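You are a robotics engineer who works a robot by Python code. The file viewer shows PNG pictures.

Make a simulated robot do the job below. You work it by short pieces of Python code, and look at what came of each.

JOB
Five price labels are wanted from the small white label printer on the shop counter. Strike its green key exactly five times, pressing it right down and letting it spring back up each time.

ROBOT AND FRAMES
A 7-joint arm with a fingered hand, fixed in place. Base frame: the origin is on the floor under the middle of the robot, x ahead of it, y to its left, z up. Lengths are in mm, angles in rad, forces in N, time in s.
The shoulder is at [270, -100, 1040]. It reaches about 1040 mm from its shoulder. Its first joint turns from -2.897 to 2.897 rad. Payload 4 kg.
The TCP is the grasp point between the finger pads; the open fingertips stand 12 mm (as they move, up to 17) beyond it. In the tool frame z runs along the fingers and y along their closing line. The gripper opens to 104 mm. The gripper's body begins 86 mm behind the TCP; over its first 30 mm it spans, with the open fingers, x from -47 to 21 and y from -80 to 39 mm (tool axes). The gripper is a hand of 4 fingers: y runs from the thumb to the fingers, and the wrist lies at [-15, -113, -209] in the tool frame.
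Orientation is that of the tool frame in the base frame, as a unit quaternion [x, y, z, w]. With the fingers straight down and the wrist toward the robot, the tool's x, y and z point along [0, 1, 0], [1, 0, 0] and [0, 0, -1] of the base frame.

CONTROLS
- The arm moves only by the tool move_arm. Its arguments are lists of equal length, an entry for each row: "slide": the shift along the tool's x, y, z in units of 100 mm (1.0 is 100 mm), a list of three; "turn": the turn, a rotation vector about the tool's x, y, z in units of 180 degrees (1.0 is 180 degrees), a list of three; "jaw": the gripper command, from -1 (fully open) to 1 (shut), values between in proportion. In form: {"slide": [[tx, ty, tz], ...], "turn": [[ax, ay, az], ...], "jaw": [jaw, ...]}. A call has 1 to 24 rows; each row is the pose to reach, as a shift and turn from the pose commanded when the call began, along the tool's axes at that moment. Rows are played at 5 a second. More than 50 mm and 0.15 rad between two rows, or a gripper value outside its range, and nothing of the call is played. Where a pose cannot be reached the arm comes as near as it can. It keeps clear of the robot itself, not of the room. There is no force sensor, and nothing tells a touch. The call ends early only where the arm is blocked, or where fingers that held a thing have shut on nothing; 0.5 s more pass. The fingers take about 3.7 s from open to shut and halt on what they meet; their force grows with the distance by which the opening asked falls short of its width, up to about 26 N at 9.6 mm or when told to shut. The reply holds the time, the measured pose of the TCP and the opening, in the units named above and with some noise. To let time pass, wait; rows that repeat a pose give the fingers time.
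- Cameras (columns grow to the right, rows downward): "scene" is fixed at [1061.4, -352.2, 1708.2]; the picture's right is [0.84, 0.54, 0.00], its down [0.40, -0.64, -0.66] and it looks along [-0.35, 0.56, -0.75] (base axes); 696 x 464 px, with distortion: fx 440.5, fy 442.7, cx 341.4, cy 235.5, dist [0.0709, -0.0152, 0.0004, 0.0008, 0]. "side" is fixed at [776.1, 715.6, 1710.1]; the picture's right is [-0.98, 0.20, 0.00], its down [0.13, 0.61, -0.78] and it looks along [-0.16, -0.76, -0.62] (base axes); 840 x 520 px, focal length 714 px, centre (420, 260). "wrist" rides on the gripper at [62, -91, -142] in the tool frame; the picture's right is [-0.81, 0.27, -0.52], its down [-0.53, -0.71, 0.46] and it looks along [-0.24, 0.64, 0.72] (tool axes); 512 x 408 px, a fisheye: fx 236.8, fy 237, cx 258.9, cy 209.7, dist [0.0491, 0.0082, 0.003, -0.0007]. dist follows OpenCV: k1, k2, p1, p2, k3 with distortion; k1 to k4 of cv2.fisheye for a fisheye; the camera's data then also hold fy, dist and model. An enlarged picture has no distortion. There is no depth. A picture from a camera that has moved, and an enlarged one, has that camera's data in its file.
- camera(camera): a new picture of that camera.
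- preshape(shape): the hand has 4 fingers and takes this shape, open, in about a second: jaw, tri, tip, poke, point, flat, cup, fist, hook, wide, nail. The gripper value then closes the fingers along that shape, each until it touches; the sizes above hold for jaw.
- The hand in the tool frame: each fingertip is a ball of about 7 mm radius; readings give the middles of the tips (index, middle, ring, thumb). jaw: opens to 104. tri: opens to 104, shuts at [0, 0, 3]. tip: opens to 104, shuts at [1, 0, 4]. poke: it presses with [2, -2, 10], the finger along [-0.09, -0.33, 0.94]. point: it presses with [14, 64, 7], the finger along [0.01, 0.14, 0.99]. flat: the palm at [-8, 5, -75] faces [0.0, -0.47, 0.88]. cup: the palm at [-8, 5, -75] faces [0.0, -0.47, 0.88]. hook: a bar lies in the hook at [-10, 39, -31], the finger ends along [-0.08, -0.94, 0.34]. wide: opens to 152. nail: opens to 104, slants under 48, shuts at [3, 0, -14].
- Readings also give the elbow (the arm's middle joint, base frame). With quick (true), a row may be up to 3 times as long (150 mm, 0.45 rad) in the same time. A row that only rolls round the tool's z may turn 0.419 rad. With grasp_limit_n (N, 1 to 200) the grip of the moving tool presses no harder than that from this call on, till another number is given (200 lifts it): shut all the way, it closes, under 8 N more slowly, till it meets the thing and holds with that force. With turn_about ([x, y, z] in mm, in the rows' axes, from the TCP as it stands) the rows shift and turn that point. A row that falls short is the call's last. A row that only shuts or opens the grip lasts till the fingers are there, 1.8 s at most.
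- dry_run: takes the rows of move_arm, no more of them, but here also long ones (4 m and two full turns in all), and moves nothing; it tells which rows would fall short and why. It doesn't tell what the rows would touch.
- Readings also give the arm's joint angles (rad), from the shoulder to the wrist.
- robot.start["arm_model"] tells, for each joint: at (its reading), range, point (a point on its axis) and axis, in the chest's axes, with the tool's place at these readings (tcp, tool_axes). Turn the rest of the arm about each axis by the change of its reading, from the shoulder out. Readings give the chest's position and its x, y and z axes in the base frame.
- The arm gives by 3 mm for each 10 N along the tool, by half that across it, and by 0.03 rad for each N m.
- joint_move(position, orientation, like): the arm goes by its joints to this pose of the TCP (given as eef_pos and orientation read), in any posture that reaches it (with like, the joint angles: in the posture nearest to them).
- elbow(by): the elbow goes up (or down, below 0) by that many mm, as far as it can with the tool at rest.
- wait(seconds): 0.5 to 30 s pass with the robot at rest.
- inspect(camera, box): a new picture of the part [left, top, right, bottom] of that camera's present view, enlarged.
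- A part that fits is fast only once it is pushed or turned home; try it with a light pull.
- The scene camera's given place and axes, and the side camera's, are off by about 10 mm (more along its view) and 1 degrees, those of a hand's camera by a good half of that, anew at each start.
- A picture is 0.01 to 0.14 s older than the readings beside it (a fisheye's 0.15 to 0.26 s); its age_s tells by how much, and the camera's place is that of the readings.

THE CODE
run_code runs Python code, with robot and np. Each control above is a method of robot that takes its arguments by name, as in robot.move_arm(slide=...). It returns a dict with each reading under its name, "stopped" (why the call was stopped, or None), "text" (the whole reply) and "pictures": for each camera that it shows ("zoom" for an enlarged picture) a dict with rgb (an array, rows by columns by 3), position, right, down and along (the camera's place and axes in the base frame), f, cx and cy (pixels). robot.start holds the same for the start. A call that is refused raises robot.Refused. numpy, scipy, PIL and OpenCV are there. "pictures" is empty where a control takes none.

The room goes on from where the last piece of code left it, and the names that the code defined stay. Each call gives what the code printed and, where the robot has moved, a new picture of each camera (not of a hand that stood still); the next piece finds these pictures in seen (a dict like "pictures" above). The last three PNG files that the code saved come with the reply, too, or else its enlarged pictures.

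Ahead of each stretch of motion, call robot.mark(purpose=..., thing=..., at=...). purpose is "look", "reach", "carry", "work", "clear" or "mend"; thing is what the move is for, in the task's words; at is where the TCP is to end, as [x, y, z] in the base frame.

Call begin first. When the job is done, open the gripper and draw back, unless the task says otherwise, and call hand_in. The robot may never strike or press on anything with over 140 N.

Request:
begin()

```text
The code runs in /workdir/runs/start0.
clock: 0.0
eef_pos: [374.8, 321.7, 1218.4]
orientation: [0.707, 0.707, 0.0, 0.0]
gripper_width: 103.7
shape: jaw
fingertips: [[5.3, 58.2, 3.5], [-11.2, 58.5, 4.1], [-27.9, 58.5, -0.5], [0.4, -58.8, 2.7]]
joint angles: [-1.555, -0.021, 0.04, 1.791, -0.653, 1.428, 1.71]
elbow: [268.9, -69.9, 1465.1]
chest position: [271.9, -0.7, 1039.4]
chest axes: [[1.0, -0.0002, -0.0013], [0.0002, 1.0, 0.0001], [0.0013, -0.0001, 1.0]]
at 0 s; pictures: scene, wrist, side
```

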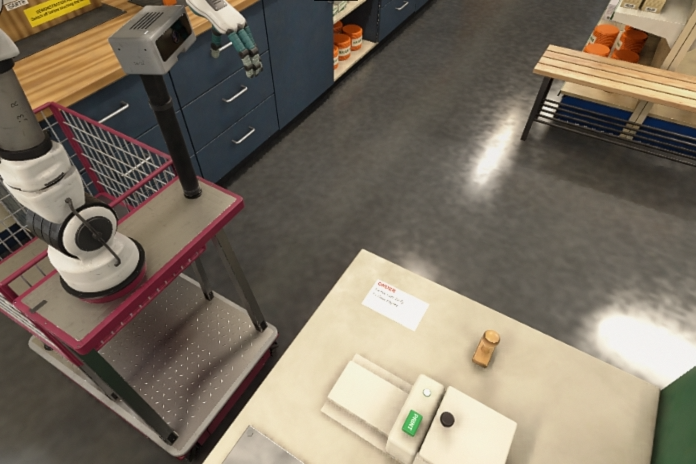

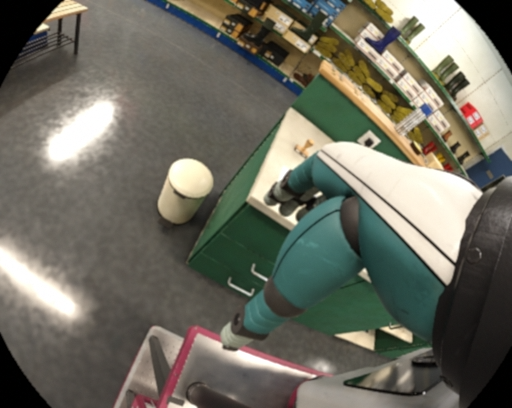

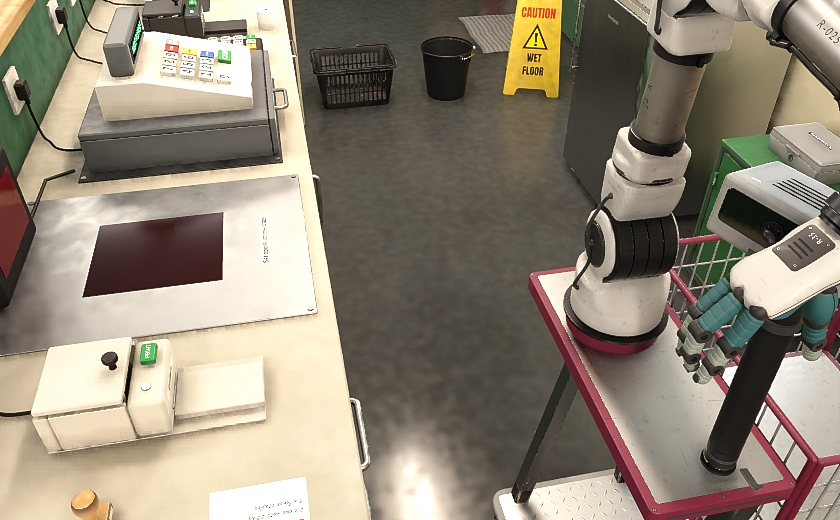

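```python
from PIL import Image
a=robot.inspect(camera="scene", box=[370,370,480,450])
b=robot.inspect(camera="side", box=[90,320,210,420])
za=a['pictures']['zoom']; zb=b['pictures']['zoom']
for n,z in (('a',za),('b',zb)):
    print({k:(v if k!='rgb' else v.shape) for k,v in z.items()})
    Image.fromarray(z['rgb']).save(n+'.png')
print(robot.start.keys()); print(robot.start['arm_model'])
for k,z in robot.start['pictures'].items(): print(k,{k:(v if k!='rgb' else v.shape) for k,v in z.items()})
```

```text
{'position': array([1061.4, -352.2, 1708.2]), 'right': array([0.8444, 0.5357, 0.    ]), 'down': array([ 0.4032, -0.6356, -0.6584]), 'along': array([-0.3527,  0.5559, -0.7527]), 'f': 2595.6, 'cx': -137.5, 'cy': -777.8, 'age_s': 0.039, 'rgb': (460, 696, 3)}
{'position': array([ 776.1,  715.6, 1710.1]), 'right': array([-0.9792,  0.2027,  0.    ]), 'down': array([ 0.1267,  0.6119, -0.7808]), 'along': array([-0.1583, -0.7646, -0.6248]), 'f': 3714.6, 'cx': 1824.0, 'cy': -312.0, 'age_s': 0.028, 'rgb': (520, 840, 3)}
dict_keys(['stopped', 'text', 'clock', 'eef_pos', 'orientation', 'gripper_width', 'shape', 'fingertips', 'joint angles', 'elbow', 'chest position', 'chest axes', 'pictures', 'arm_model'])
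{'at': [-1.55474, -0.02077, 0.04084, 1.79036, -0.65258, 1.42733, 1.71095], 'range': [[-2.86234, 2.86234], [-1.46608, 2.05949], [-2.56563, 2.56563], [0.03491, 2.56563], [-2.86234, 2.86234], [-2.00713, 2.00713], [-3.00197, 3.00197]], 'point': [[-1.1, -99.9, -143.0], [-1.3, -99.9, 1.0], [-1.5, -102.5, 128.2], [-3.0, -68.6, 425.8], [-6.1, 57.2, 441.3], [-12.2, 307.8, 390.7], [30.0, 307.7, 334.9]], 'axis': [[0.0013, -0.0001, -1.0], [-0.9999, 0.016, -0.0013], [-0.0016, -0.0207, 0.9998], [-0.9997, -0.0248, -0.0021], [-0.0239, 0.98, -0.1976], [-0.79, -0.1396, -0.5969], [0.6029, -0.0003, -0.7978]], 'slides': [False, False, False, False, False, False, False], 'tcp': [101.5, 322.7, 181.6], 'tool_axes': [[0.0002, 1.0, -0.0002], [1.0, -0.0002, 0.0013], [0.0013, -0.0002, -1.0]]}
scene {'position': array([1061.4, -352.2, 1708.2]), 'right': array([0.8444, 0.5357, 0.    ]), 'down': array([ 0.4032, -0.6356, -0.6584]), 'along': array([-0.3527,  0.5559, -0.7527]), 'f': 440.5, 'cx': 341.4, 'cy': 235.5, 'fy': 442.7, 'dist': array([ 0.0709, -0.0152,  0.0004,  0.0008,  0.    ]), 'model': 'radial', 'age_s': 0.039, 'rgb': (464, 696, 3)}
wrist {'position': array([ 283.4,  383.2, 1361.6]), 'right': array([ 0.2739, -0.8112,  0.5166]), 'down': array([-0.7154, -0.5309, -0.4543]), 'along': array([ 0.6428, -0.245 , -0.7258]), 'f': 236.8, 'cx': 258.9, 'cy': 209.7, 'fy': 237.0, 'dist': array([ 0.0491,  0.0082,  0.003 , -0.0007]), 'model': 'fisheye', 'age_s': 0.213, 'rgb': (408, 512, 3)}
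side {'position': array([ 776.1,  715.6, 1710.1]), 'right': array([-0.9792,  0.2027,  0.    ]), 'down': array([ 0.1267,  0.6119, -0.7808]), 'along': array([-0.1583, -0.7646, -0.6248]), 'f': 714.3, 'cx': 420.0, 'cy': 260.0, 'age_s': 0.028, 'rgb': (520, 840, 3)}
at 0 s; pictures: a.png, b.png
```

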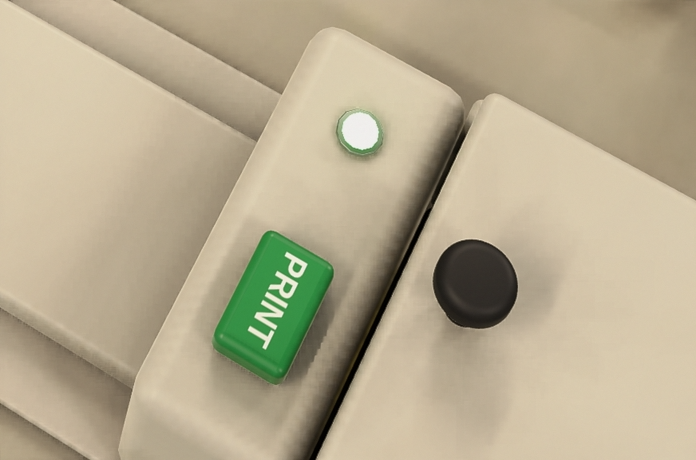

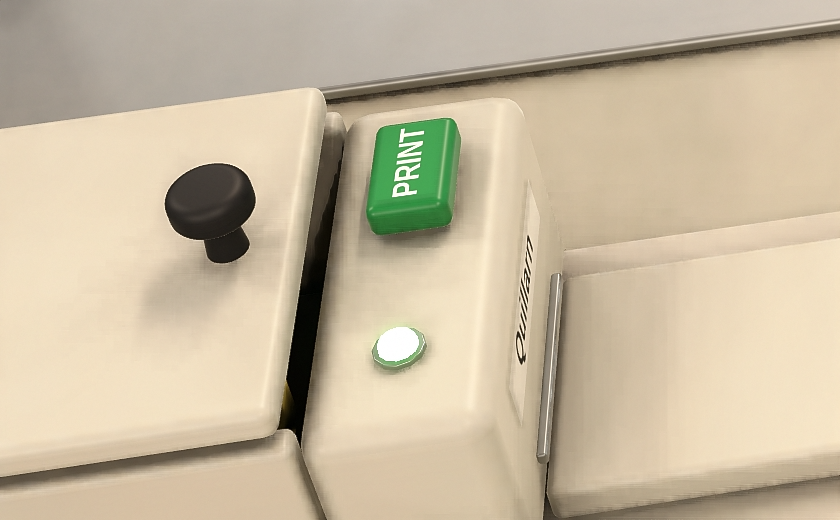

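```python
import cv2
def ray(z,u,v):
    if 'dist' in z and z.get('model')=='radial':
        K=np.array([[z['f'],0,z['cx']],[0,z['fy'],z['cy']],[0,0,1]])
        x,y=cv2.undistortPoints(np.array([[[u,v]]],float),K,z['dist'])[0,0]
    elif z.get('model')=='fisheye':
        K=np.array([[z['f'],0,z['cx']],[0,z['fy'],z['cy']],[0,0,1]])
        x,y=cv2.fisheye.undistortPoints(np.array([[[u,v]]],float),K,z['dist'])[0,0]
    else:
        x=(u-z['cx'])/z['f']; y=(v-z['cy'])/z.get('fy',z['f'])
    d=x*z['right']+y*z['down']+z['along']
    return np.array(z['position'],float), d/np.linalg.norm(d)
def tri(*rs):
    A=np.zeros((3,3));b=np.zeros(3)
    for p,d in rs:
        M=np.eye(3)-np.outer(d,d);A+=M;b+=M@p
    X=np.linalg.solve(A,b)
    return X.round(1),[round(float(np.linalg.norm(np.cross(X-p,d))),1) for p,d in rs]
def proj(z,X):
    q=np.array(X)-z['position']; c=np.array([q@z['right'],q@z['down'],q@z['along']])
    K=np.array([[z['f'],0,z['cx']],[0,z.get('fy',z['f']),z['cy']],[0,0,1]])
    if z.get('model')=='radial': return cv2.projectPoints(c[None],np.zeros(3),np.zeros(3),K,z['dist'])[0][0,0]
    if z.get('model')=='fisheye': return cv2.fisheye.projectPoints(c[None,None],np.zeros(3),np.zeros(3),K,z['dist'])[0][0,0]
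    return (K@c/c[2])[:2]
for n,pa,pb in [('key',(275,302),(412,163)),('lamp',(360,131),(399,344)),('knob',(476,280),(209,190)),
   ('k1',(270,230),(449,202)),('k2',(335,266),(366,212)),('k3',(280,378),(378,126)),('k4',(212,340),(457,117))]:
    print(n,tri(ray(za,*pa),ray(zb,*pb)))
c=robot.inspect(camera="scene", box=[350,270,440,340])['pictures']['zoom']
d=robot.inspect(camera="side", box=[660,220,840,400])['pictures']['zoom']
e=robot.inspect(camera="scene", box=[170,0,290,90])['pictures']['zoom']
for n,z in (('c',c),('d',d),('e',e)): Image.fromarray(z['rgb']).save(n+'.png')
```

```text
key (array([1019.9,  -77.6,  956.3]), [4.5, 4.5])
lamp (array([1019.2,  -16.5,  948.9]), [3.9, 3.9])
knob (array([1064.8,  -52.1,  981.4]), [4.7, 4.7])
k1 (array([1009.1,  -60.2,  956. ]), [5.0, 5.0])
k2 (array([1030.1,  -59.8,  957.4]), [4.3, 4.3])
k3 (array([1030.5,  -95.1,  955.9]), [4.2, 4.2])
k4 (array([1009.5,  -95.6,  954.4]), [4.5, 4.5])
at 0 s; pictures: c.png, d.png, e.png
```

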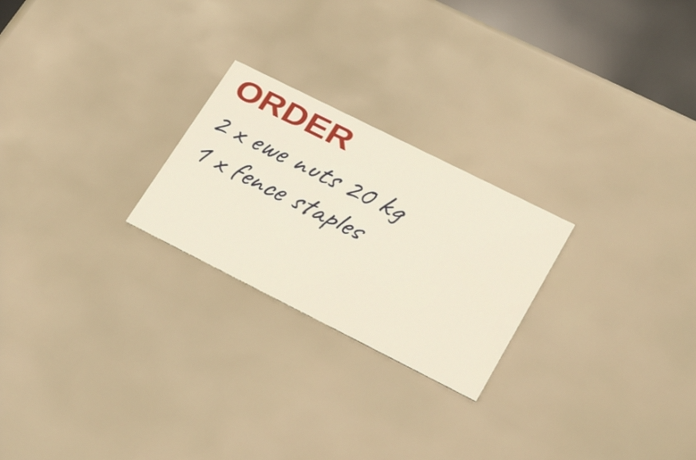

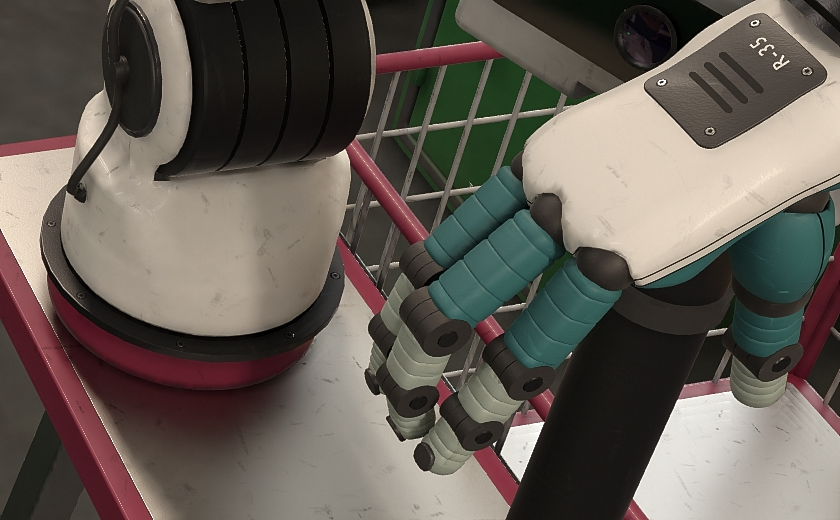

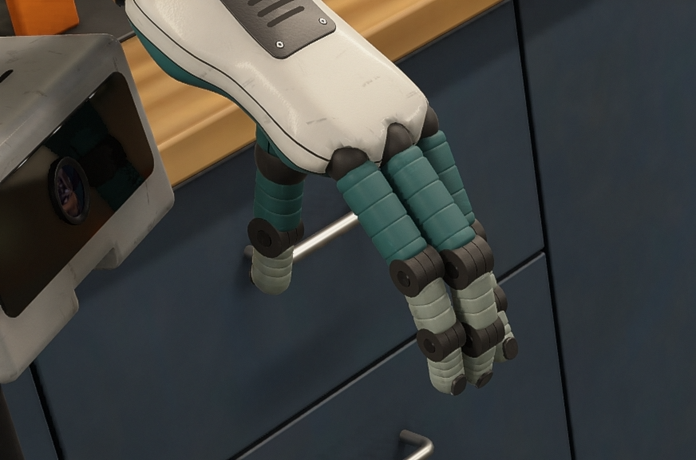

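```python
from scipy.spatial.transform import Rotation as Rot, Slerp
S=robot.start['pictures']['scene'];D=robot.start['pictures']['side']
print('post foot',tri(ray(S,192,192),ray(D,718,462)))
print('lens',tri(ray(e,68,190),ray(d,645,37)))
print('index',tri(ray(e,510,349),ray(d,424,457)))
print('ring',tri(ray(e,458,385),ray(d,372,381)))
print('head top front corner',tri(ray(e,108,38),ray(D,728,174)),tri(ray(S,155,42),ray(D,728,174)))
print('note',tri(ray(S,361.5,304),ray(D,306,477)),tri(ray(S,414,331),ray(D,209,492)))
R0=Rot.from_quat(robot.start['orientation']); p0=np.array(robot.start['eef_pos'])
print(p0+R0.apply(robot.start['fingertips']))
Rd=Rot.from_matrix(np.array([[0,1,0],[1,0,0],[0,0,-1]]).T)
Rg=Rot.from_rotvec([0,-np.radians(12),0])*Rd
print(Rg.as_matrix().round(2), Rg.apply([-0.09,-0.33,0.94]))
tipoff=np.array([2,-2,10.])
key=np.array([1020,-78,956.])
pg=key+[0,0,75]-Rg.apply(tipoff)
def rows(pc,Rc,ps,Rs,jaw=-1):
    return dict(slide=[(Rc.inv().apply(np.array(p)-pc)/100).tolist() for p in ps],
      turn=[((Rc.inv()*R).as_rotvec()/np.pi).tolist() for R in Rs], jaw=[jaw]*len(ps))
def bez(P,n):
    P=np.array(P,float);t=np.linspace(0,1,400)[:,None]
    C=(1-t)**3*P[0]+3*(1-t)**2*t*P[1]+3*(1-t)*t**2*P[2]+t**3*P[3]
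    s=np.r_[0,np.cumsum(np.linalg.norm(np.diff(C,axis=0),axis=1))]
    v=np.minimum(1,np.minimum(np.arange(1,n+1)/4,np.arange(n,0,-1)/5));u=np.cumsum(v)/v.sum()
    return np.stack([np.interp(u*s[-1],s,C[:,i]) for i in range(3)],1),u
ps,u=bez([p0,p0+[250,-50,10],pg+[-120,90,150],pg],24)
Rs=Slerp([0,1],Rot.concatenate([Rd,Rg]))(np.clip(u,0,1))
print(ps.round(), np.linalg.norm(np.diff(ps,axis=0),axis=1).max())
print(robot.dry_run(**rows(p0,Rd,ps,Rs))['text'])
```

```text
post foot (array([225.7, 193.8, 847.1]), [7.4, 7.4])
lens (array([ 308.7,  220.8, 1287.9]), [6.1, 6.1])
index (array([ 429.6,  325.3, 1211.3]), [4.6, 4.6])
ring (array([ 430. ,  290.9, 1211.5]), [4.5, 4.5])
head top front corner (array([ 370.8,  209.1, 1360. ]), [8.4, 8.4]) (array([ 330.5,  154.3, 1313.9]), [0.7, 0.7])
note (array([812.9, 120.6, 870.1]), [1.3, 1.3]) (array([941. , 120.6, 874.5]), [1.2, 1.2])
[[ 433.   327.  1214.9]
 [ 433.3  310.5 1214.3]
 [ 433.3  293.8 1218.9]
 [ 316.   322.1 1215.7]]
[[ 0.    0.98  0.21]
 [ 1.    0.    0.  ]
 [ 0.    0.21 -0.98]] [-0.12735172 -0.09       -0.9880696 ]
[[ 384.  320. 1219.]
 [ 403.  315. 1219.]
 [ 432.  307. 1220.]
 [ 469.  294. 1220.]
 [ 505.  279. 1219.]
 [ 541.  263. 1218.]
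 [ 575.  245. 1215.]
 [ 609.  225. 1212.]
 [ 643.  205. 1208.]
 [ 676.  184. 1203.]
 [ 708.  163. 1198.]
 [ 740.  140. 1191.]
 [ 771.  118. 1184.]
 [ 801.   95. 1175.]
 [ 831.   72. 1165.]
 [ 861.   48. 1154.]
 [ 890.   25. 1141.]
 [ 918.    2. 1126.]
 [ 945.  -20. 1109.]
 [ 971.  -42. 1089.]
 [ 992.  -58. 1072.]
 [1006.  -69. 1057.]
 [1015.  -77. 1047.]
 [1020.  -80. 1041.]] 39.23006825682029
every row is in reach
fingertips at the last pose, as now bent (base frame): [[1076.0, -73.0, 1052.0], [1077.0, -90.0, 1051.0], [1076.0, -107.0, 1055.0], [961.0, -79.0, 1029.0]]
at 0 s; pictures: scene, wrist, side
```

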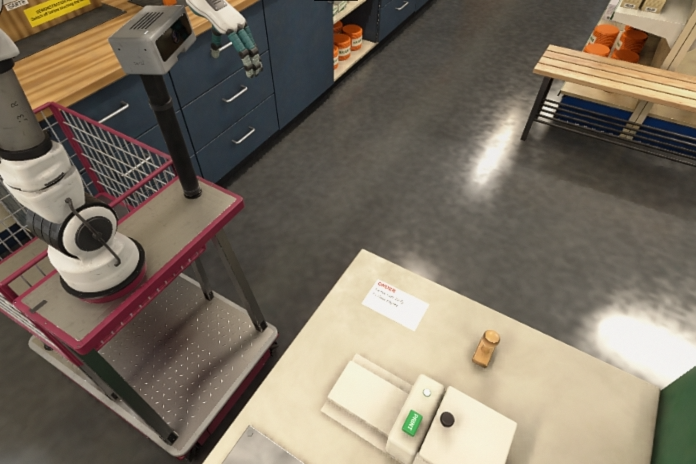

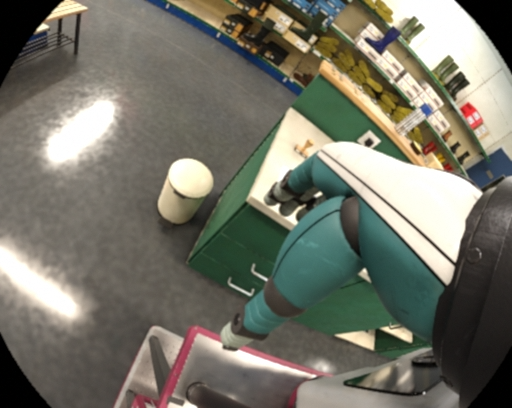

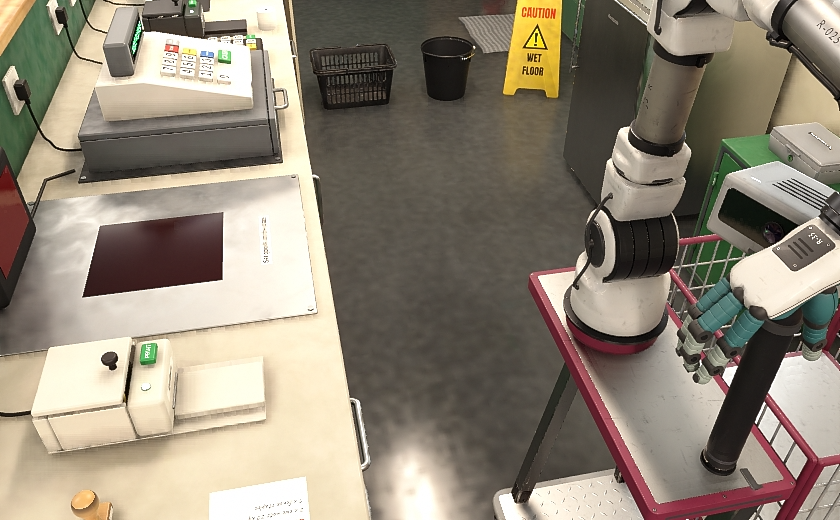

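```python
robot.mark(purpose="reach",thing="green key of the label printer",at=pg.tolist())
r=robot.preshape(shape="poke"); print(r['text'])
ps,u=bez([p0,p0+[300,0,15],pg+[-120,90,150],pg],24)
Rs=Slerp([0,1],Rot.concatenate([Rd,Rg]))(np.clip(u,0,1))
r=robot.move_arm(**rows(p0,Rd,ps,Rs)); print(r['text'])
pc=pg.copy();Rc=Rg
```

```text
clock: 1.6
eef_pos: [374.5, 321.9, 1218.4]
orientation: [0.707, 0.707, 0.0, 0.0]
gripper_width: 0.0
shape: poke
fingertips: [[2.0, 3.9, 3.9], [-8.7, -2.2, -42.2], [-25.6, -6.9, -49.9], [11.5, 0.4, -37.5]]
joint angles: [-1.555, -0.021, 0.04, 1.789, -0.651, 1.428, 1.71]
elbow: [268.9, -69.9, 1465.1]
chest position: [271.9, -0.6, 1039.4]
chest axes: [[1.0, 0.0, -0.0013], [0.0, 1.0, 0.0001], [0.0013, -0.0001, 1.0]]
clock: 7.6
eef_pos: [1018.3, -78.8, 1043.2]
orientation: [0.703, 0.704, 0.073, 0.07]
gripper_width: 0.0
shape: poke
fingertips: [[1.6, 0.3, 3.1], [-8.8, -3.8, -47.1], [-25.6, -7.1, -54.4], [6.4, -3.8, -40.9]]
joint angles: [-0.051, 0.529, -0.058, 1.581, 0.12, 0.182, -0.096]
elbow: [519.1, -91.6, 1386.6]
joints allow a turn about the tool's z of: [2.269, -1.92]
chest position: [273.4, -1.9, 1039.4]
chest axes: [[1.0, 0.0, -0.0019], [0.0, 1.0, 0.0007], [0.0019, -0.0007, 1.0]]
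at 8 s; pictures: scene, wrist, side
```

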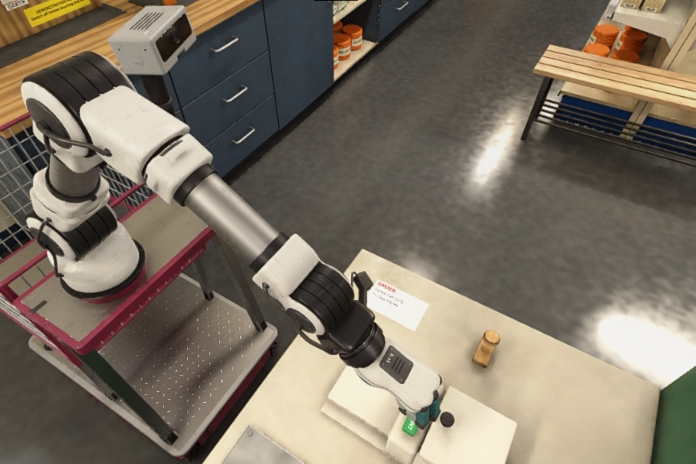

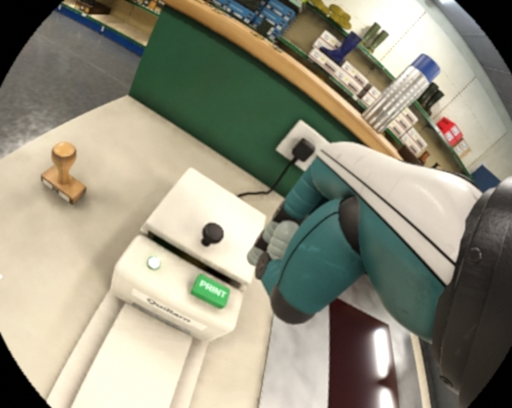

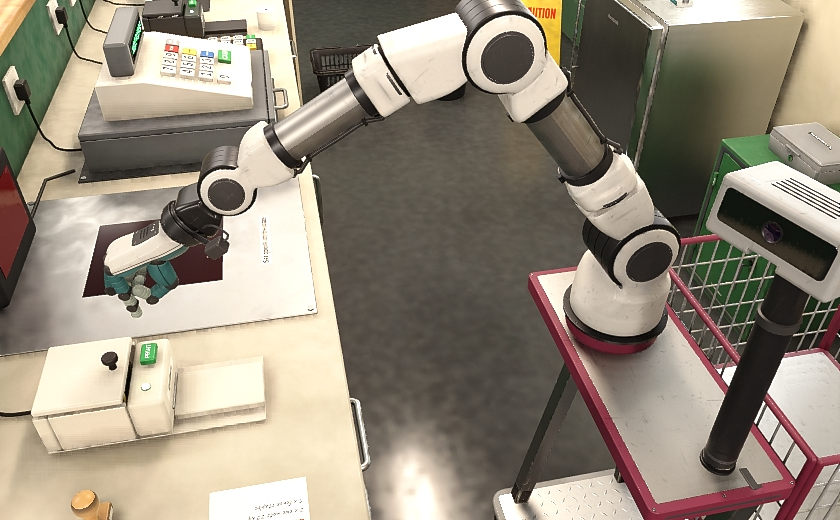

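```python
def zoom(cam,box,n):
    z=robot.inspect(camera=cam,box=box)['pictures']['zoom'];Image.fromarray(z['rgb']).save(n+'.png');return z
def tip(r): return np.array(r['eef_pos'])+Rot.from_quat(r['orientation']).apply(r['fingertips'][0])
s1=zoom('scene',[370,370,480,450],'a');d1=zoom('side',[70,270,230,400],'b');w1=zoom('wrist',[130,200,300,335],'c')
T=tip(r);print(T)
for z in (s1,d1,w1): print(proj(z,T),proj(z,key),z['f'],z['position'])
```

```text
[1019.21460801  -77.18619495 1040.23029876]
[294.89454888 182.12149169] [258.74027829 299.34611328] 2595.6 [1061.4 -352.2 1708.2]
[344.6682368  159.13732319] [401.15428567 328.67293467] 2857.4 [ 776.1  715.6 1710.1]
[389.40275432 187.9087423 ] [266.80387557 296.71387047] 608.6 [ 900.5  -18.5 1163.8]
at 8 s; pictures: a.png, b.png, c.png
```

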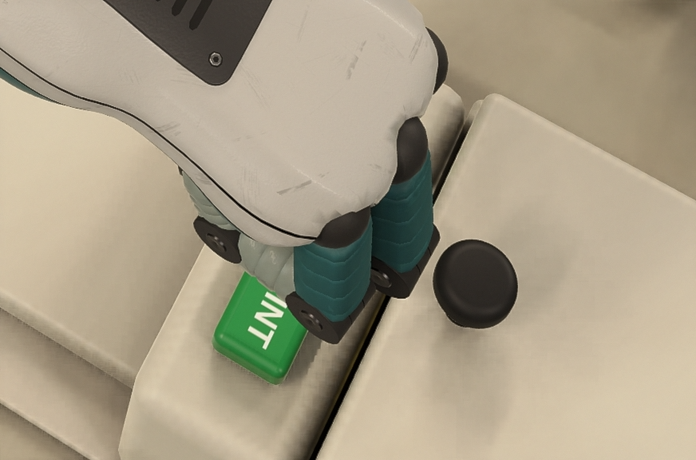

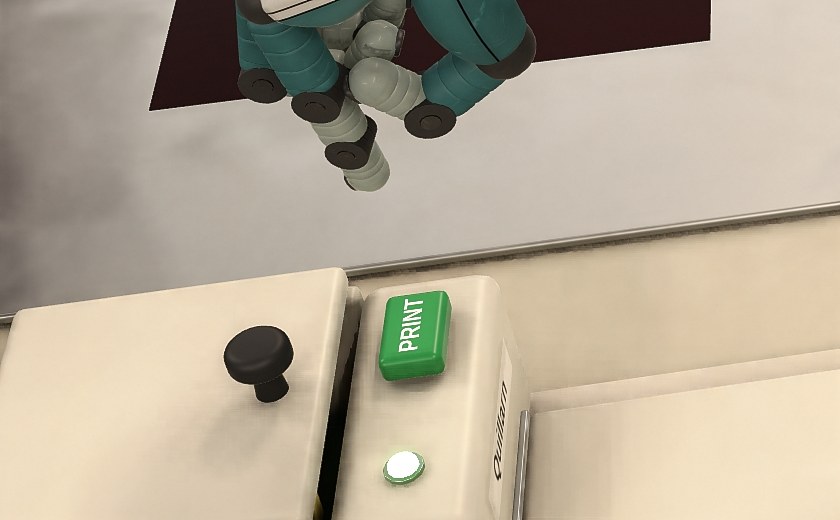

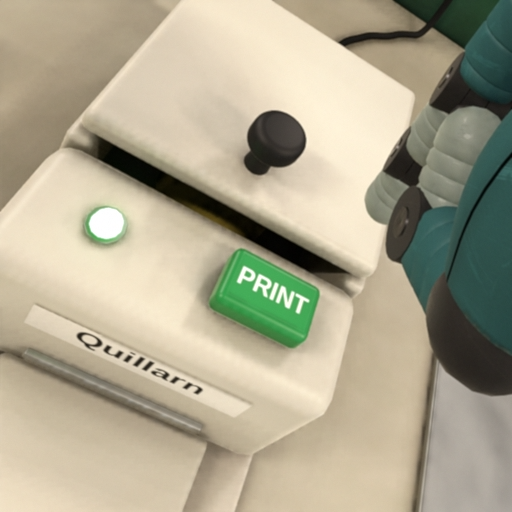

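```python
from scipy.optimize import least_squares
def adj(z,x):
    z=dict(z);M=np.stack([z['right'],z['down'],z['along']],1)
    z['position']=z['position']+M@x[:3];M2=M@Rot.from_rotvec(x[3:]).as_matrix()
    z['right'],z['down'],z['along']=M2.T;return z
ft0=p0+R0.apply(robot.start['fingertips'])
known=[(1,d1,T,(367,169),2.5),(2,w1,T,(389,201),3.5),
       (1,d,ft0[0],(441,451),8),(0,e,ft0[2],(447,378),6),(0,e,ft0[3],(271,275),6),(1,d,ft0[3],(757,382),8)]
obs={'key':[(0,za,(275,302),2),(1,zb,(412,163),3),(2,w1,(268,291),2)],
 'lamp':[(0,za,(360,131),1.5),(1,zb,(399,344),1.5),(2,w1,(106,223),1)],
 'knob':[(0,za,(476,280),3),(1,zb,(209,190),4),(2,w1,(278,130),3)]}
def solve():
    names=list(obs)
    X0=np.concatenate([tri(*[ray(z,*uv) for _,z,uv,_ in obs[n]])[0] for n in names])
    def f(x):
        C=x[:18].reshape(3,6);X=x[18:].reshape(-1,3);res=[]
        for i,s in enumerate((1,1,.6)): res+=list(C[i]/(s*np.array([7,7,12,.012,.012,.012])))
        for i,z,P,uv,s in known: res+=list((proj(adj(z,C[i]),P)-uv)/s)
        for n,P in zip(names,X):
            for i,z,uv,s in obs[n]: res+=list((proj(adj(z,C[i]),P)-uv)/s)
        return np.array(res)
    o=least_squares(f,np.r_[np.zeros(18),X0],x_scale='jac');sd=np.sqrt(np.diag(np.linalg.inv(o.jac.T@o.jac)))
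    print(o.x[:18].reshape(3,6).round(3));print(o.fun.round(1))
    for k,n in enumerate(names): print(n,o.x[18+3*k:21+3*k].round(1),sd[18+3*k:21+3*k].round(1))
    return o.x[:18].reshape(3,6),dict(zip(names,o.x[18:].reshape(-1,3)))
np.set_printoptions(suppress=True)
C,P=solve()
```

```text
[[-0.437 -3.588 13.642 -0.     0.007  0.01 ]
 [-0.527 -0.886 -3.49   0.002 -0.005  0.002]
 [ 0.033 -2.737  3.802  0.001  0.     0.002]]
[-0.1 -0.5  1.1 -0.   0.6  0.8 -0.1 -0.1 -0.3  0.2 -0.4  0.1  0.  -0.7
  0.5  0.1  0.   0.3  0.1  0.   0.1 -0.2 -0.1 -0.1 -0.4 -0.6  0.7  0.6
  0.1  0.2 -0.3 -0.1 -0.3  0.2  0.1 -0.1 -0.   0.3  0.2 -0.1 -0.1 -0.3
  0.4 -0.4 -0.5 -0.1  0.2  1.1]
key [1020.8  -73.9  966.4] [1.3 1.6 2. ]
lamp [1020.5  -14.   958. ] [1.2 1.5 1.9]
knob [1065.4  -49.   991. ] [1.4 1.7 2.1]
at 8 s; pictures: none, as the robot has not moved
```

```python
def go(ps):
    global pc
    r=robot.move_arm(**rows(pc,Rc,ps,[Rc]*len(ps))); pc=np.array(ps[-1],float)
    print(r['clock'],r['stopped'],'cmd',pc.round(1),'eef',r['eef_pos'],'tip',tip(r).round(1),r['fingertips'][0],r['orientation']);return r
key=P['key']
ph=pc+(key+[0,0,22]-T)
robot.mark(purpose="reach",thing="green key of the label printer",at=ph.tolist())
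r=go([pc+(ph-pc)*t for t in (.25,.6,.87,1)])
d2=zoom('side',[90,300,210,400],'b');w2=zoom('wrist',[150,190,310,330],'c')
T2=tip(r)
for i,z in ((1,d2),(2,w2)): print(proj(adj(z,C[i]),T2),proj(adj(z,C[i]),key),z['f'])
```

```text
8.9 None cmd [1021.4  -76.7  989.4] eef [1019.0, -75.5, 992.1] tip [1019.9  -73.9  989.1] [1.6, 0.3, 3.1] [0.703, 0.704, 0.073, 0.07]
[394.40967884 209.08960839] [411.20852403 267.66582648] 3714.6
[352.06719727 222.98701836] [307.42039696 259.41934511] 667.4
at 9 s; pictures: scene, wrist, side, b.png, c.png
```

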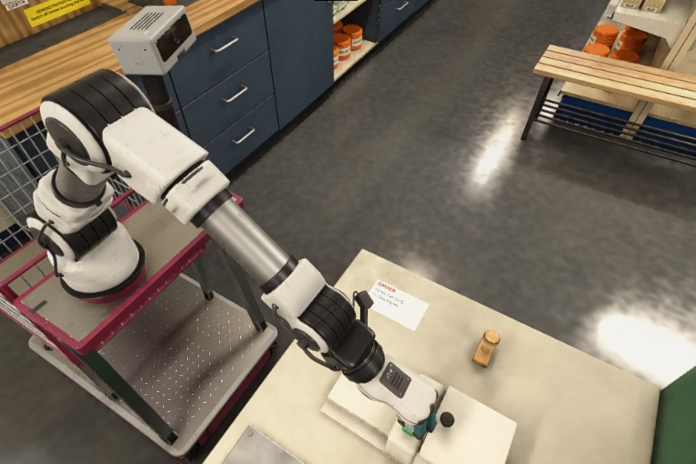

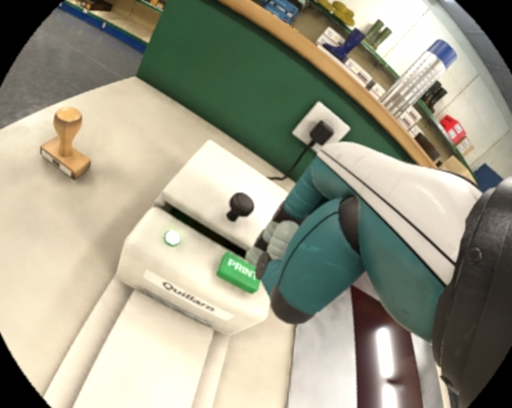

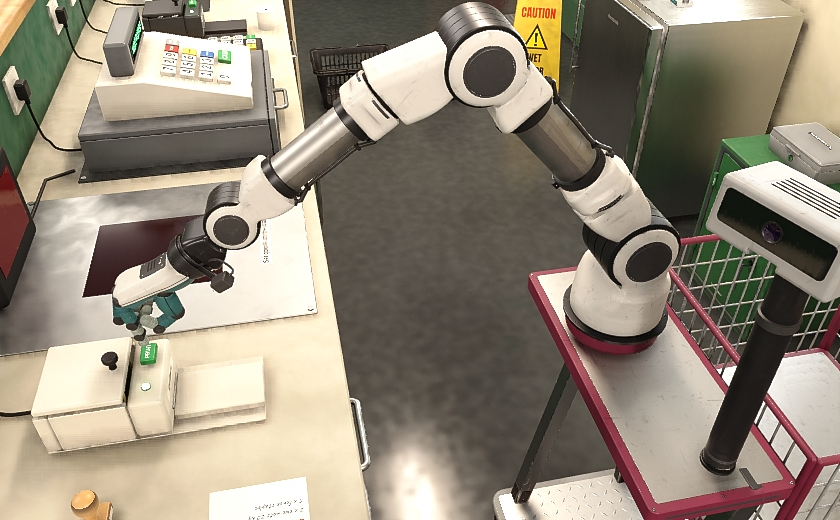

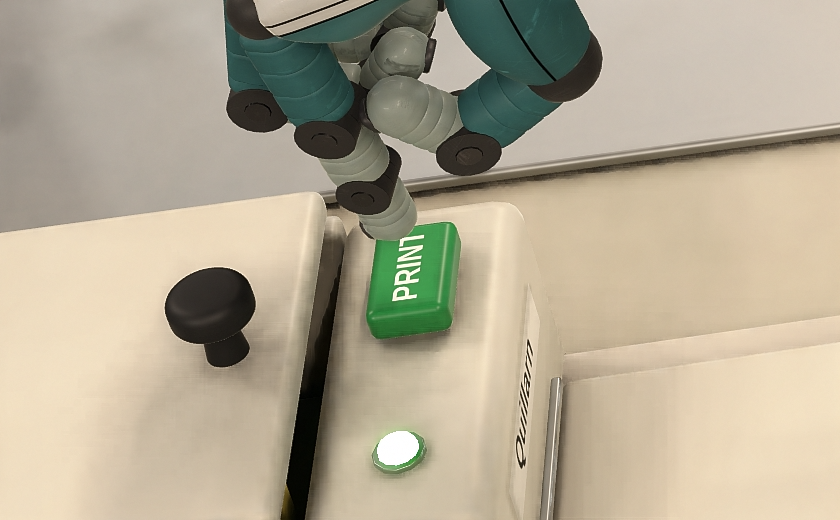

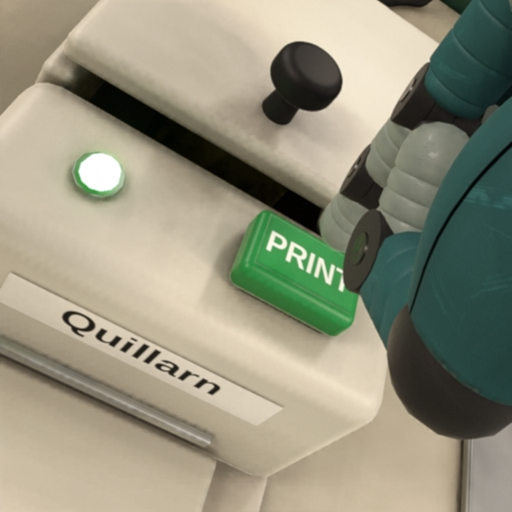

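```python
pdn=ph+[0,0,-26]
robot.mark(purpose="work",thing="green key of the label printer",at=pdn.tolist())
r=go([ph+[0,0,-z] for z in (10,18,23,26)])
d3=zoom('side',[90,300,210,400],'b');w3=zoom('wrist',[150,190,310,330],'c')
```

```text
10.0 None cmd [1021.4  -76.7  963.4] eef [1019.4, -76.1, 972.1] tip [1020.3  -74.5  969.1] [1.6, 0.3, 3.1] [0.703, 0.703, 0.076, 0.074]
at 10 s; pictures: scene, wrist, side, b.png, c.png
```

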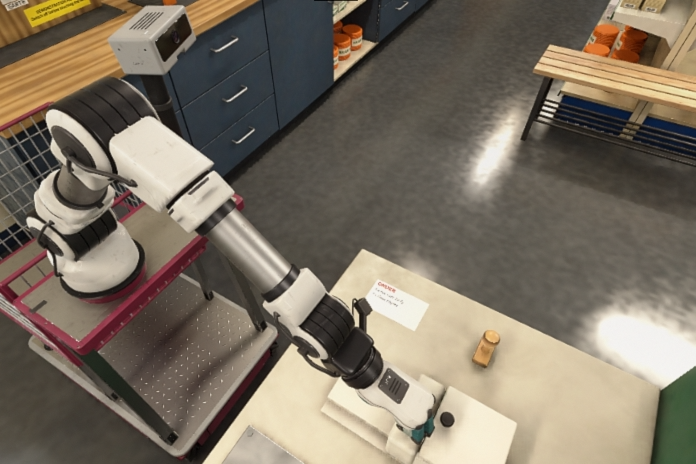

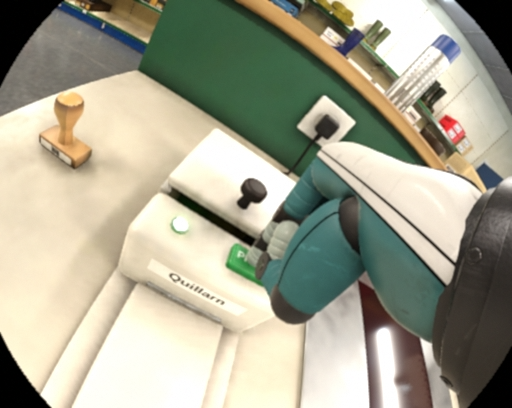

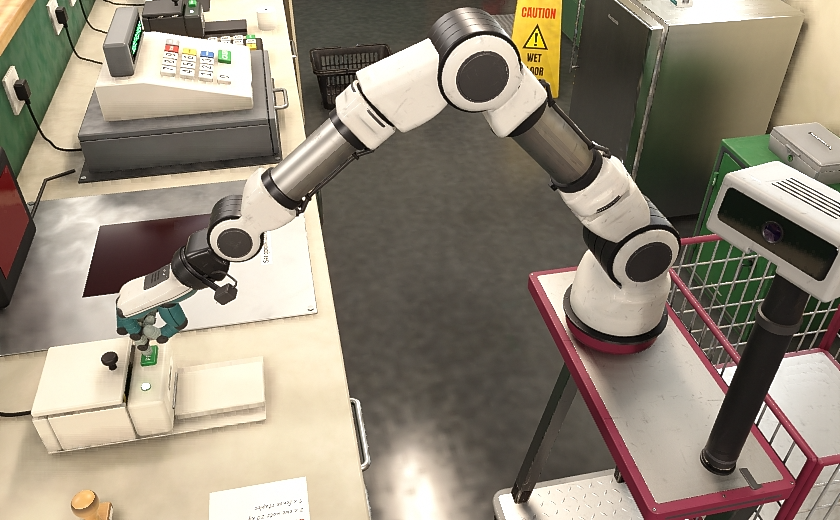

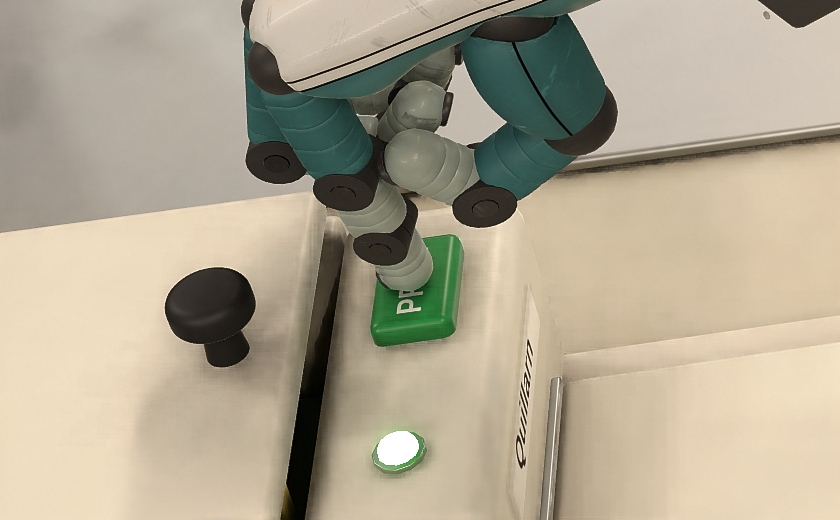

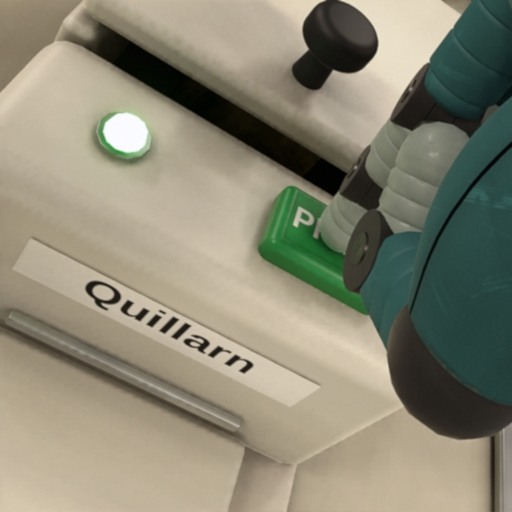

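```python
def keyshift(z,ref=None):
    ref=d2 if ref is None else ref
    t=cv2.resize(ref['rgb'][280:322,385:452],None,fx=4,fy=4,interpolation=cv2.INTER_CUBIC)
    s=cv2.resize(z['rgb'][265:350,370:470],None,fx=4,fy=4,interpolation=cv2.INTER_CUBIC)
    _,m,_,l=cv2.minMaxLoc(cv2.matchTemplate(s,t,cv2.TM_CCOEFF_NORMED))
    px=np.array(l)/4-15; g=proj(ref,key-[0,0,1])-proj(ref,key)
    return round(float(px@g/(g@g)),2),px,round(m,2)
print('down',keyshift(d3))
pup=ph+[0,0,-4]
robot.mark(purpose="work",thing="green key of the label printer",at=pup.tolist())
r=go([ph+[0,0,-z] for z in (19,10,4)])
d4=zoom('side',[90,300,210,400],'b');print('up',keyshift(d4))
z=zoom('side',[20,300,290,470],'c')
```

```text
down (4.98, array([ 4.  , 12.75]), 0.81)
11.1 None cmd [1021.4  -76.7  985.4] eef [1020.0, -76.2, 986.2] tip [1021.5  -73.8  983.4] [2.4, 0.9, 3.1] [0.702, 0.704, 0.073, 0.072]
up (0.0, array([0., 0.]), 1.0)
at 11 s; pictures: scene, wrist, side, b.png, c.png
```

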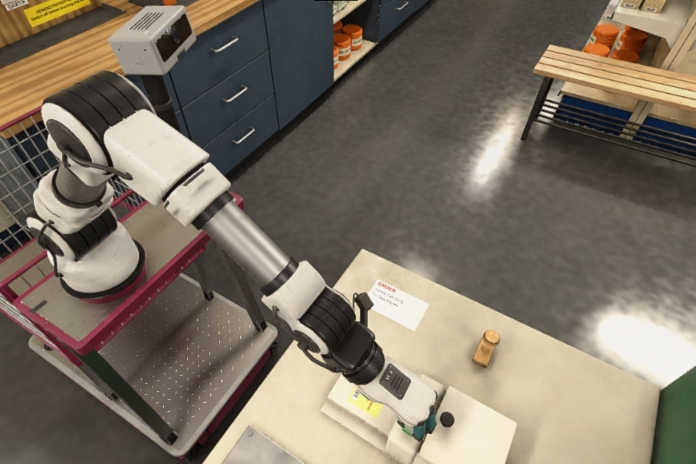

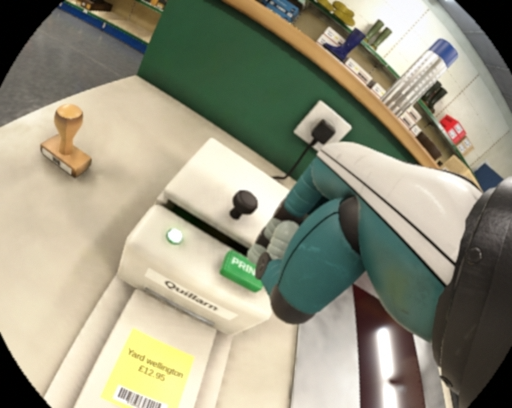

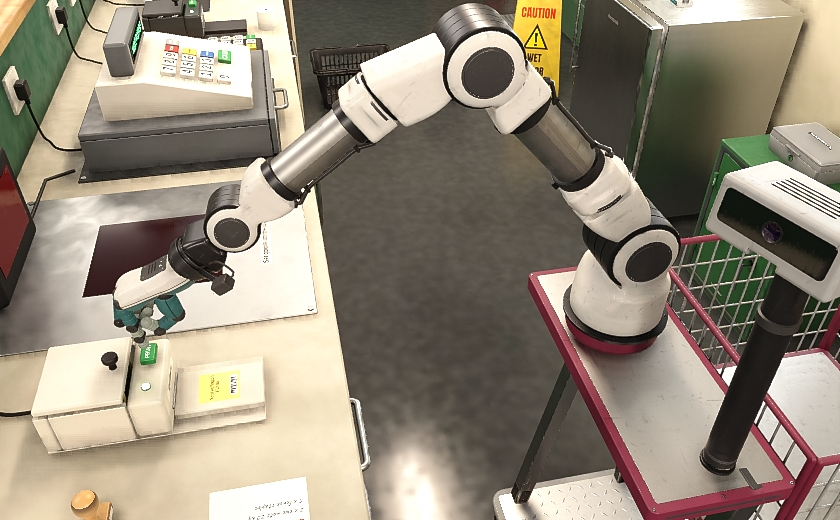

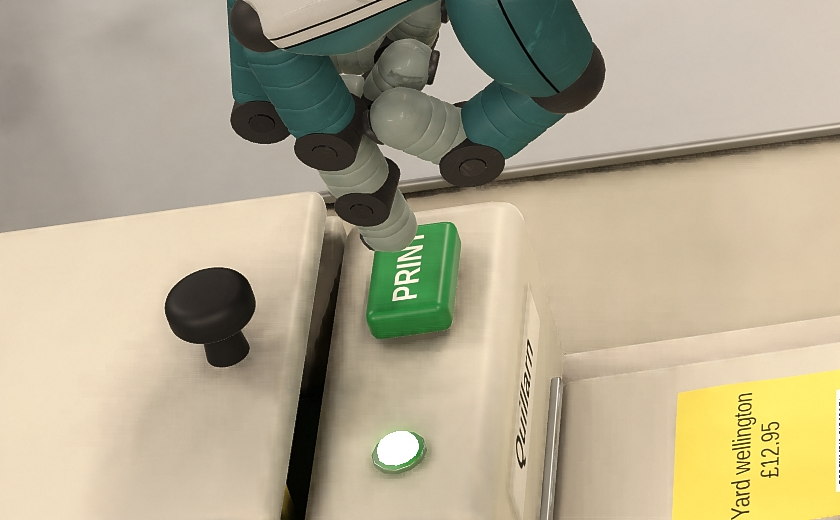

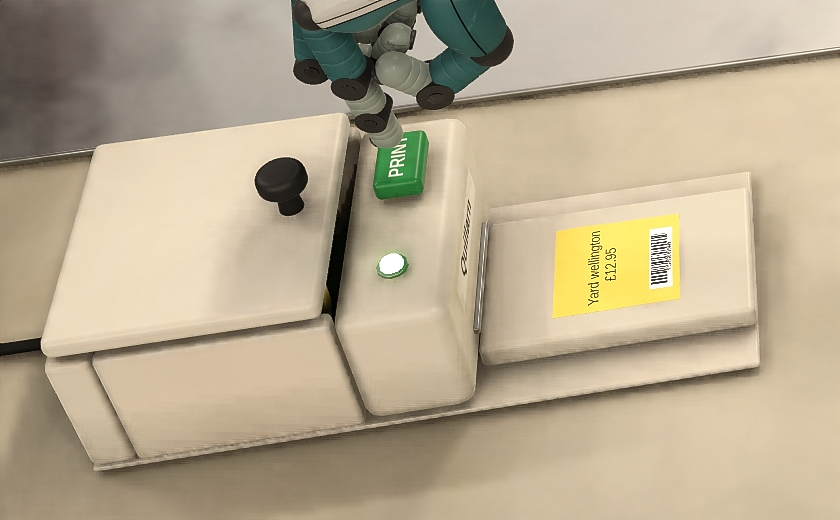

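```python
def stroke(n):
    robot.mark(purpose="work",thing="green key of the label printer",at=pdn.tolist())
    r=go([ph+[0,0,-z] for z in (13,21,26)])
    a=keyshift(robot.inspect(camera='side',box=[90,300,210,400])['pictures']['zoom']);print(n,'down',a)
    robot.mark(purpose="work",thing="green key of the label printer",at=pup.tolist())
    r=go([ph+[0,0,-z] for z in (19,10,4)])
    b=keyshift(robot.inspect(camera='side',box=[90,300,210,400])['pictures']['zoom']);print(n,'up',b)
    zoom('side',[120,320,280,440],'s%d'%n)
    return a[0]>4.6 and abs(b[0])<.4
print(stroke(2))
```

```text
12.0 None cmd [1021.4  -76.7  963.4] eef [1019.4, -75.3, 971.7] tip [1019.8  -73.3  968.9] [2.0, -0.2, 2.8] [0.703, 0.703, 0.076, 0.074]
2 down (4.98, array([ 4.  , 12.75]), 0.83)
12.9 None cmd [1021.4  -76.7  985.4] eef [1019.8, -75.5, 987.8] tip [1020.5  -72.5  985.2] [3.0, 0.2, 2.7] [0.702, 0.704, 0.074, 0.07]
2 up (0.0, array([0., 0.]), 0.99)
True
at 13 s; pictures: scene, wrist, side, s2.png
```

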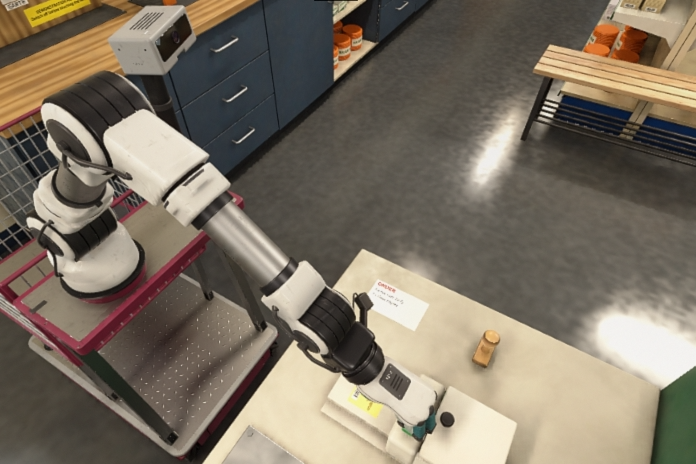

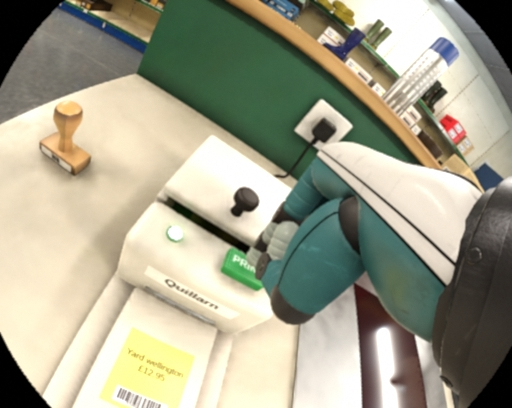

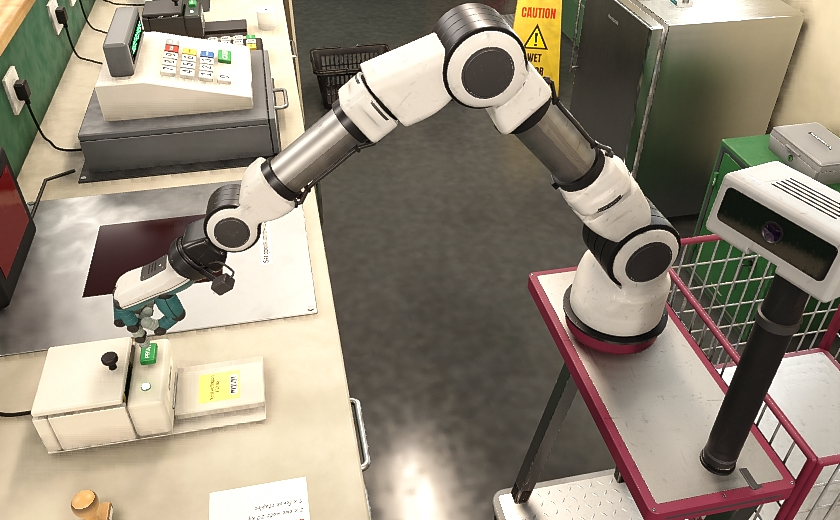

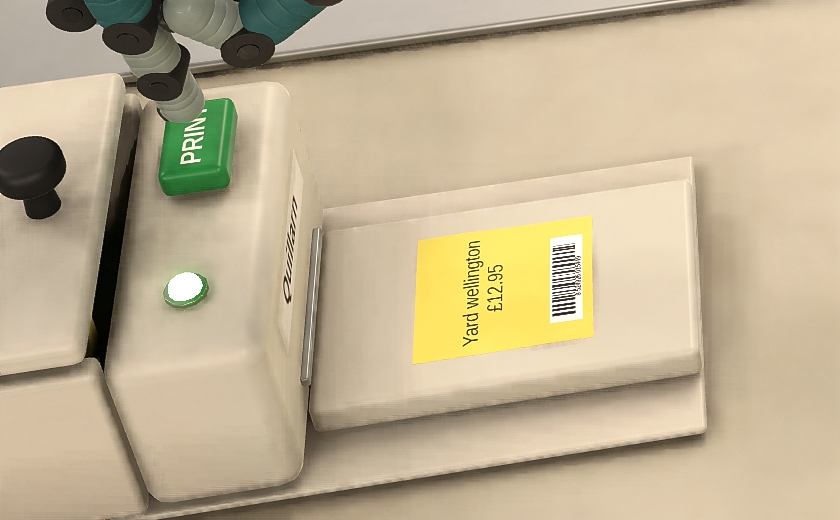

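```python
z2=zoom('side',[20,300,290,470],'c')
A=z['rgb'][195:335,535:705];B=z2['rgb'][195:335,535:705]
Image.fromarray(cv2.resize(np.hstack([A,B]),None,fx=4,fy=4,interpolation=cv2.INTER_CUBIC)).save('a.png')
w=zoom('wrist',[80,310,220,408],'b')
```

```text
at 13 s; pictures: c.png, a.png, b.png
```

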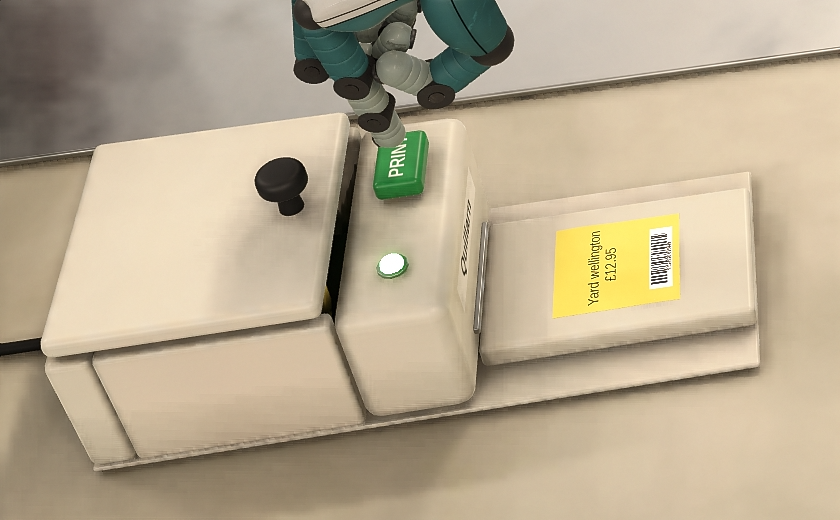

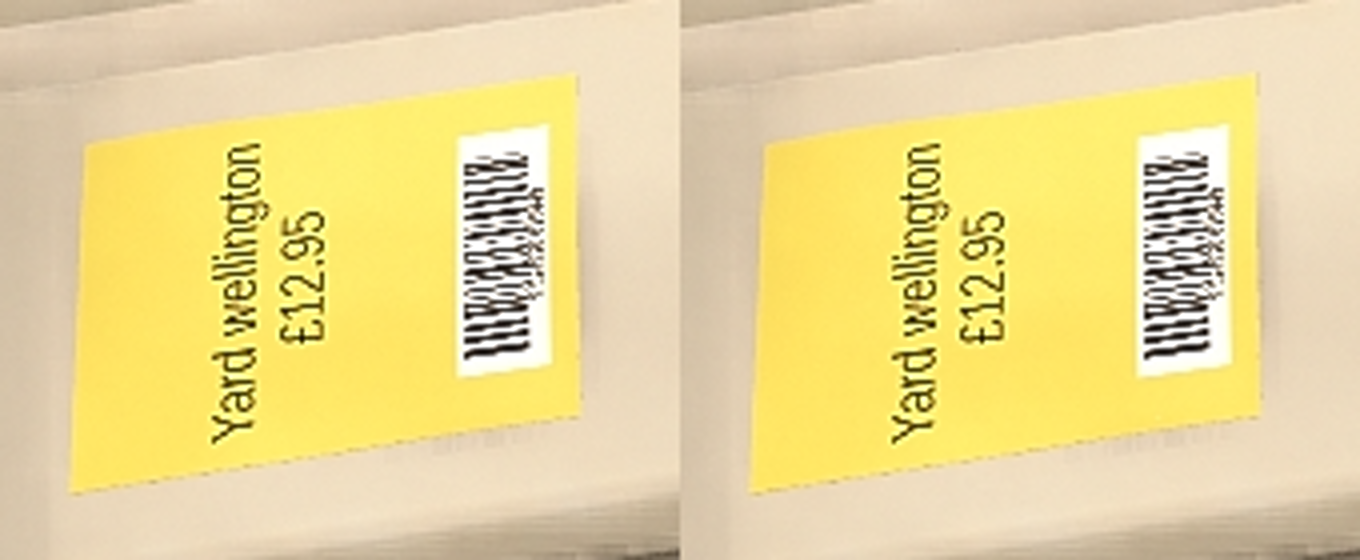

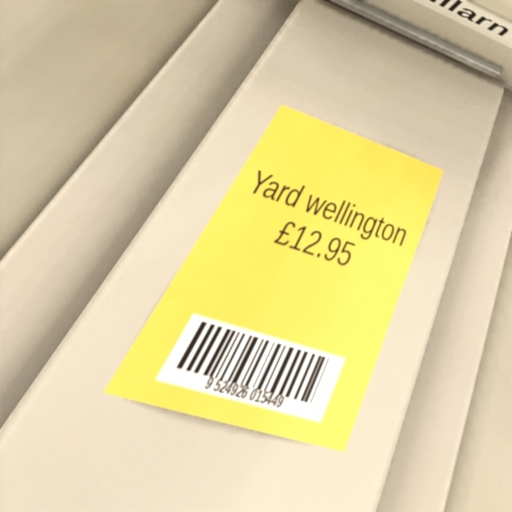

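```python
r=robot.wait(seconds=1.5);print(r['clock'])
z3=zoom('side',[20,300,290,470],'c')
print(np.abs(z3['rgb'][195:335,535:705].astype(int)-B).mean(),np.abs(A.astype(int)-B).mean())
```

```text
14.4
0.7708403361344538 0.8058403361344538
at 14 s; pictures: scene, wrist, side, c.png
```

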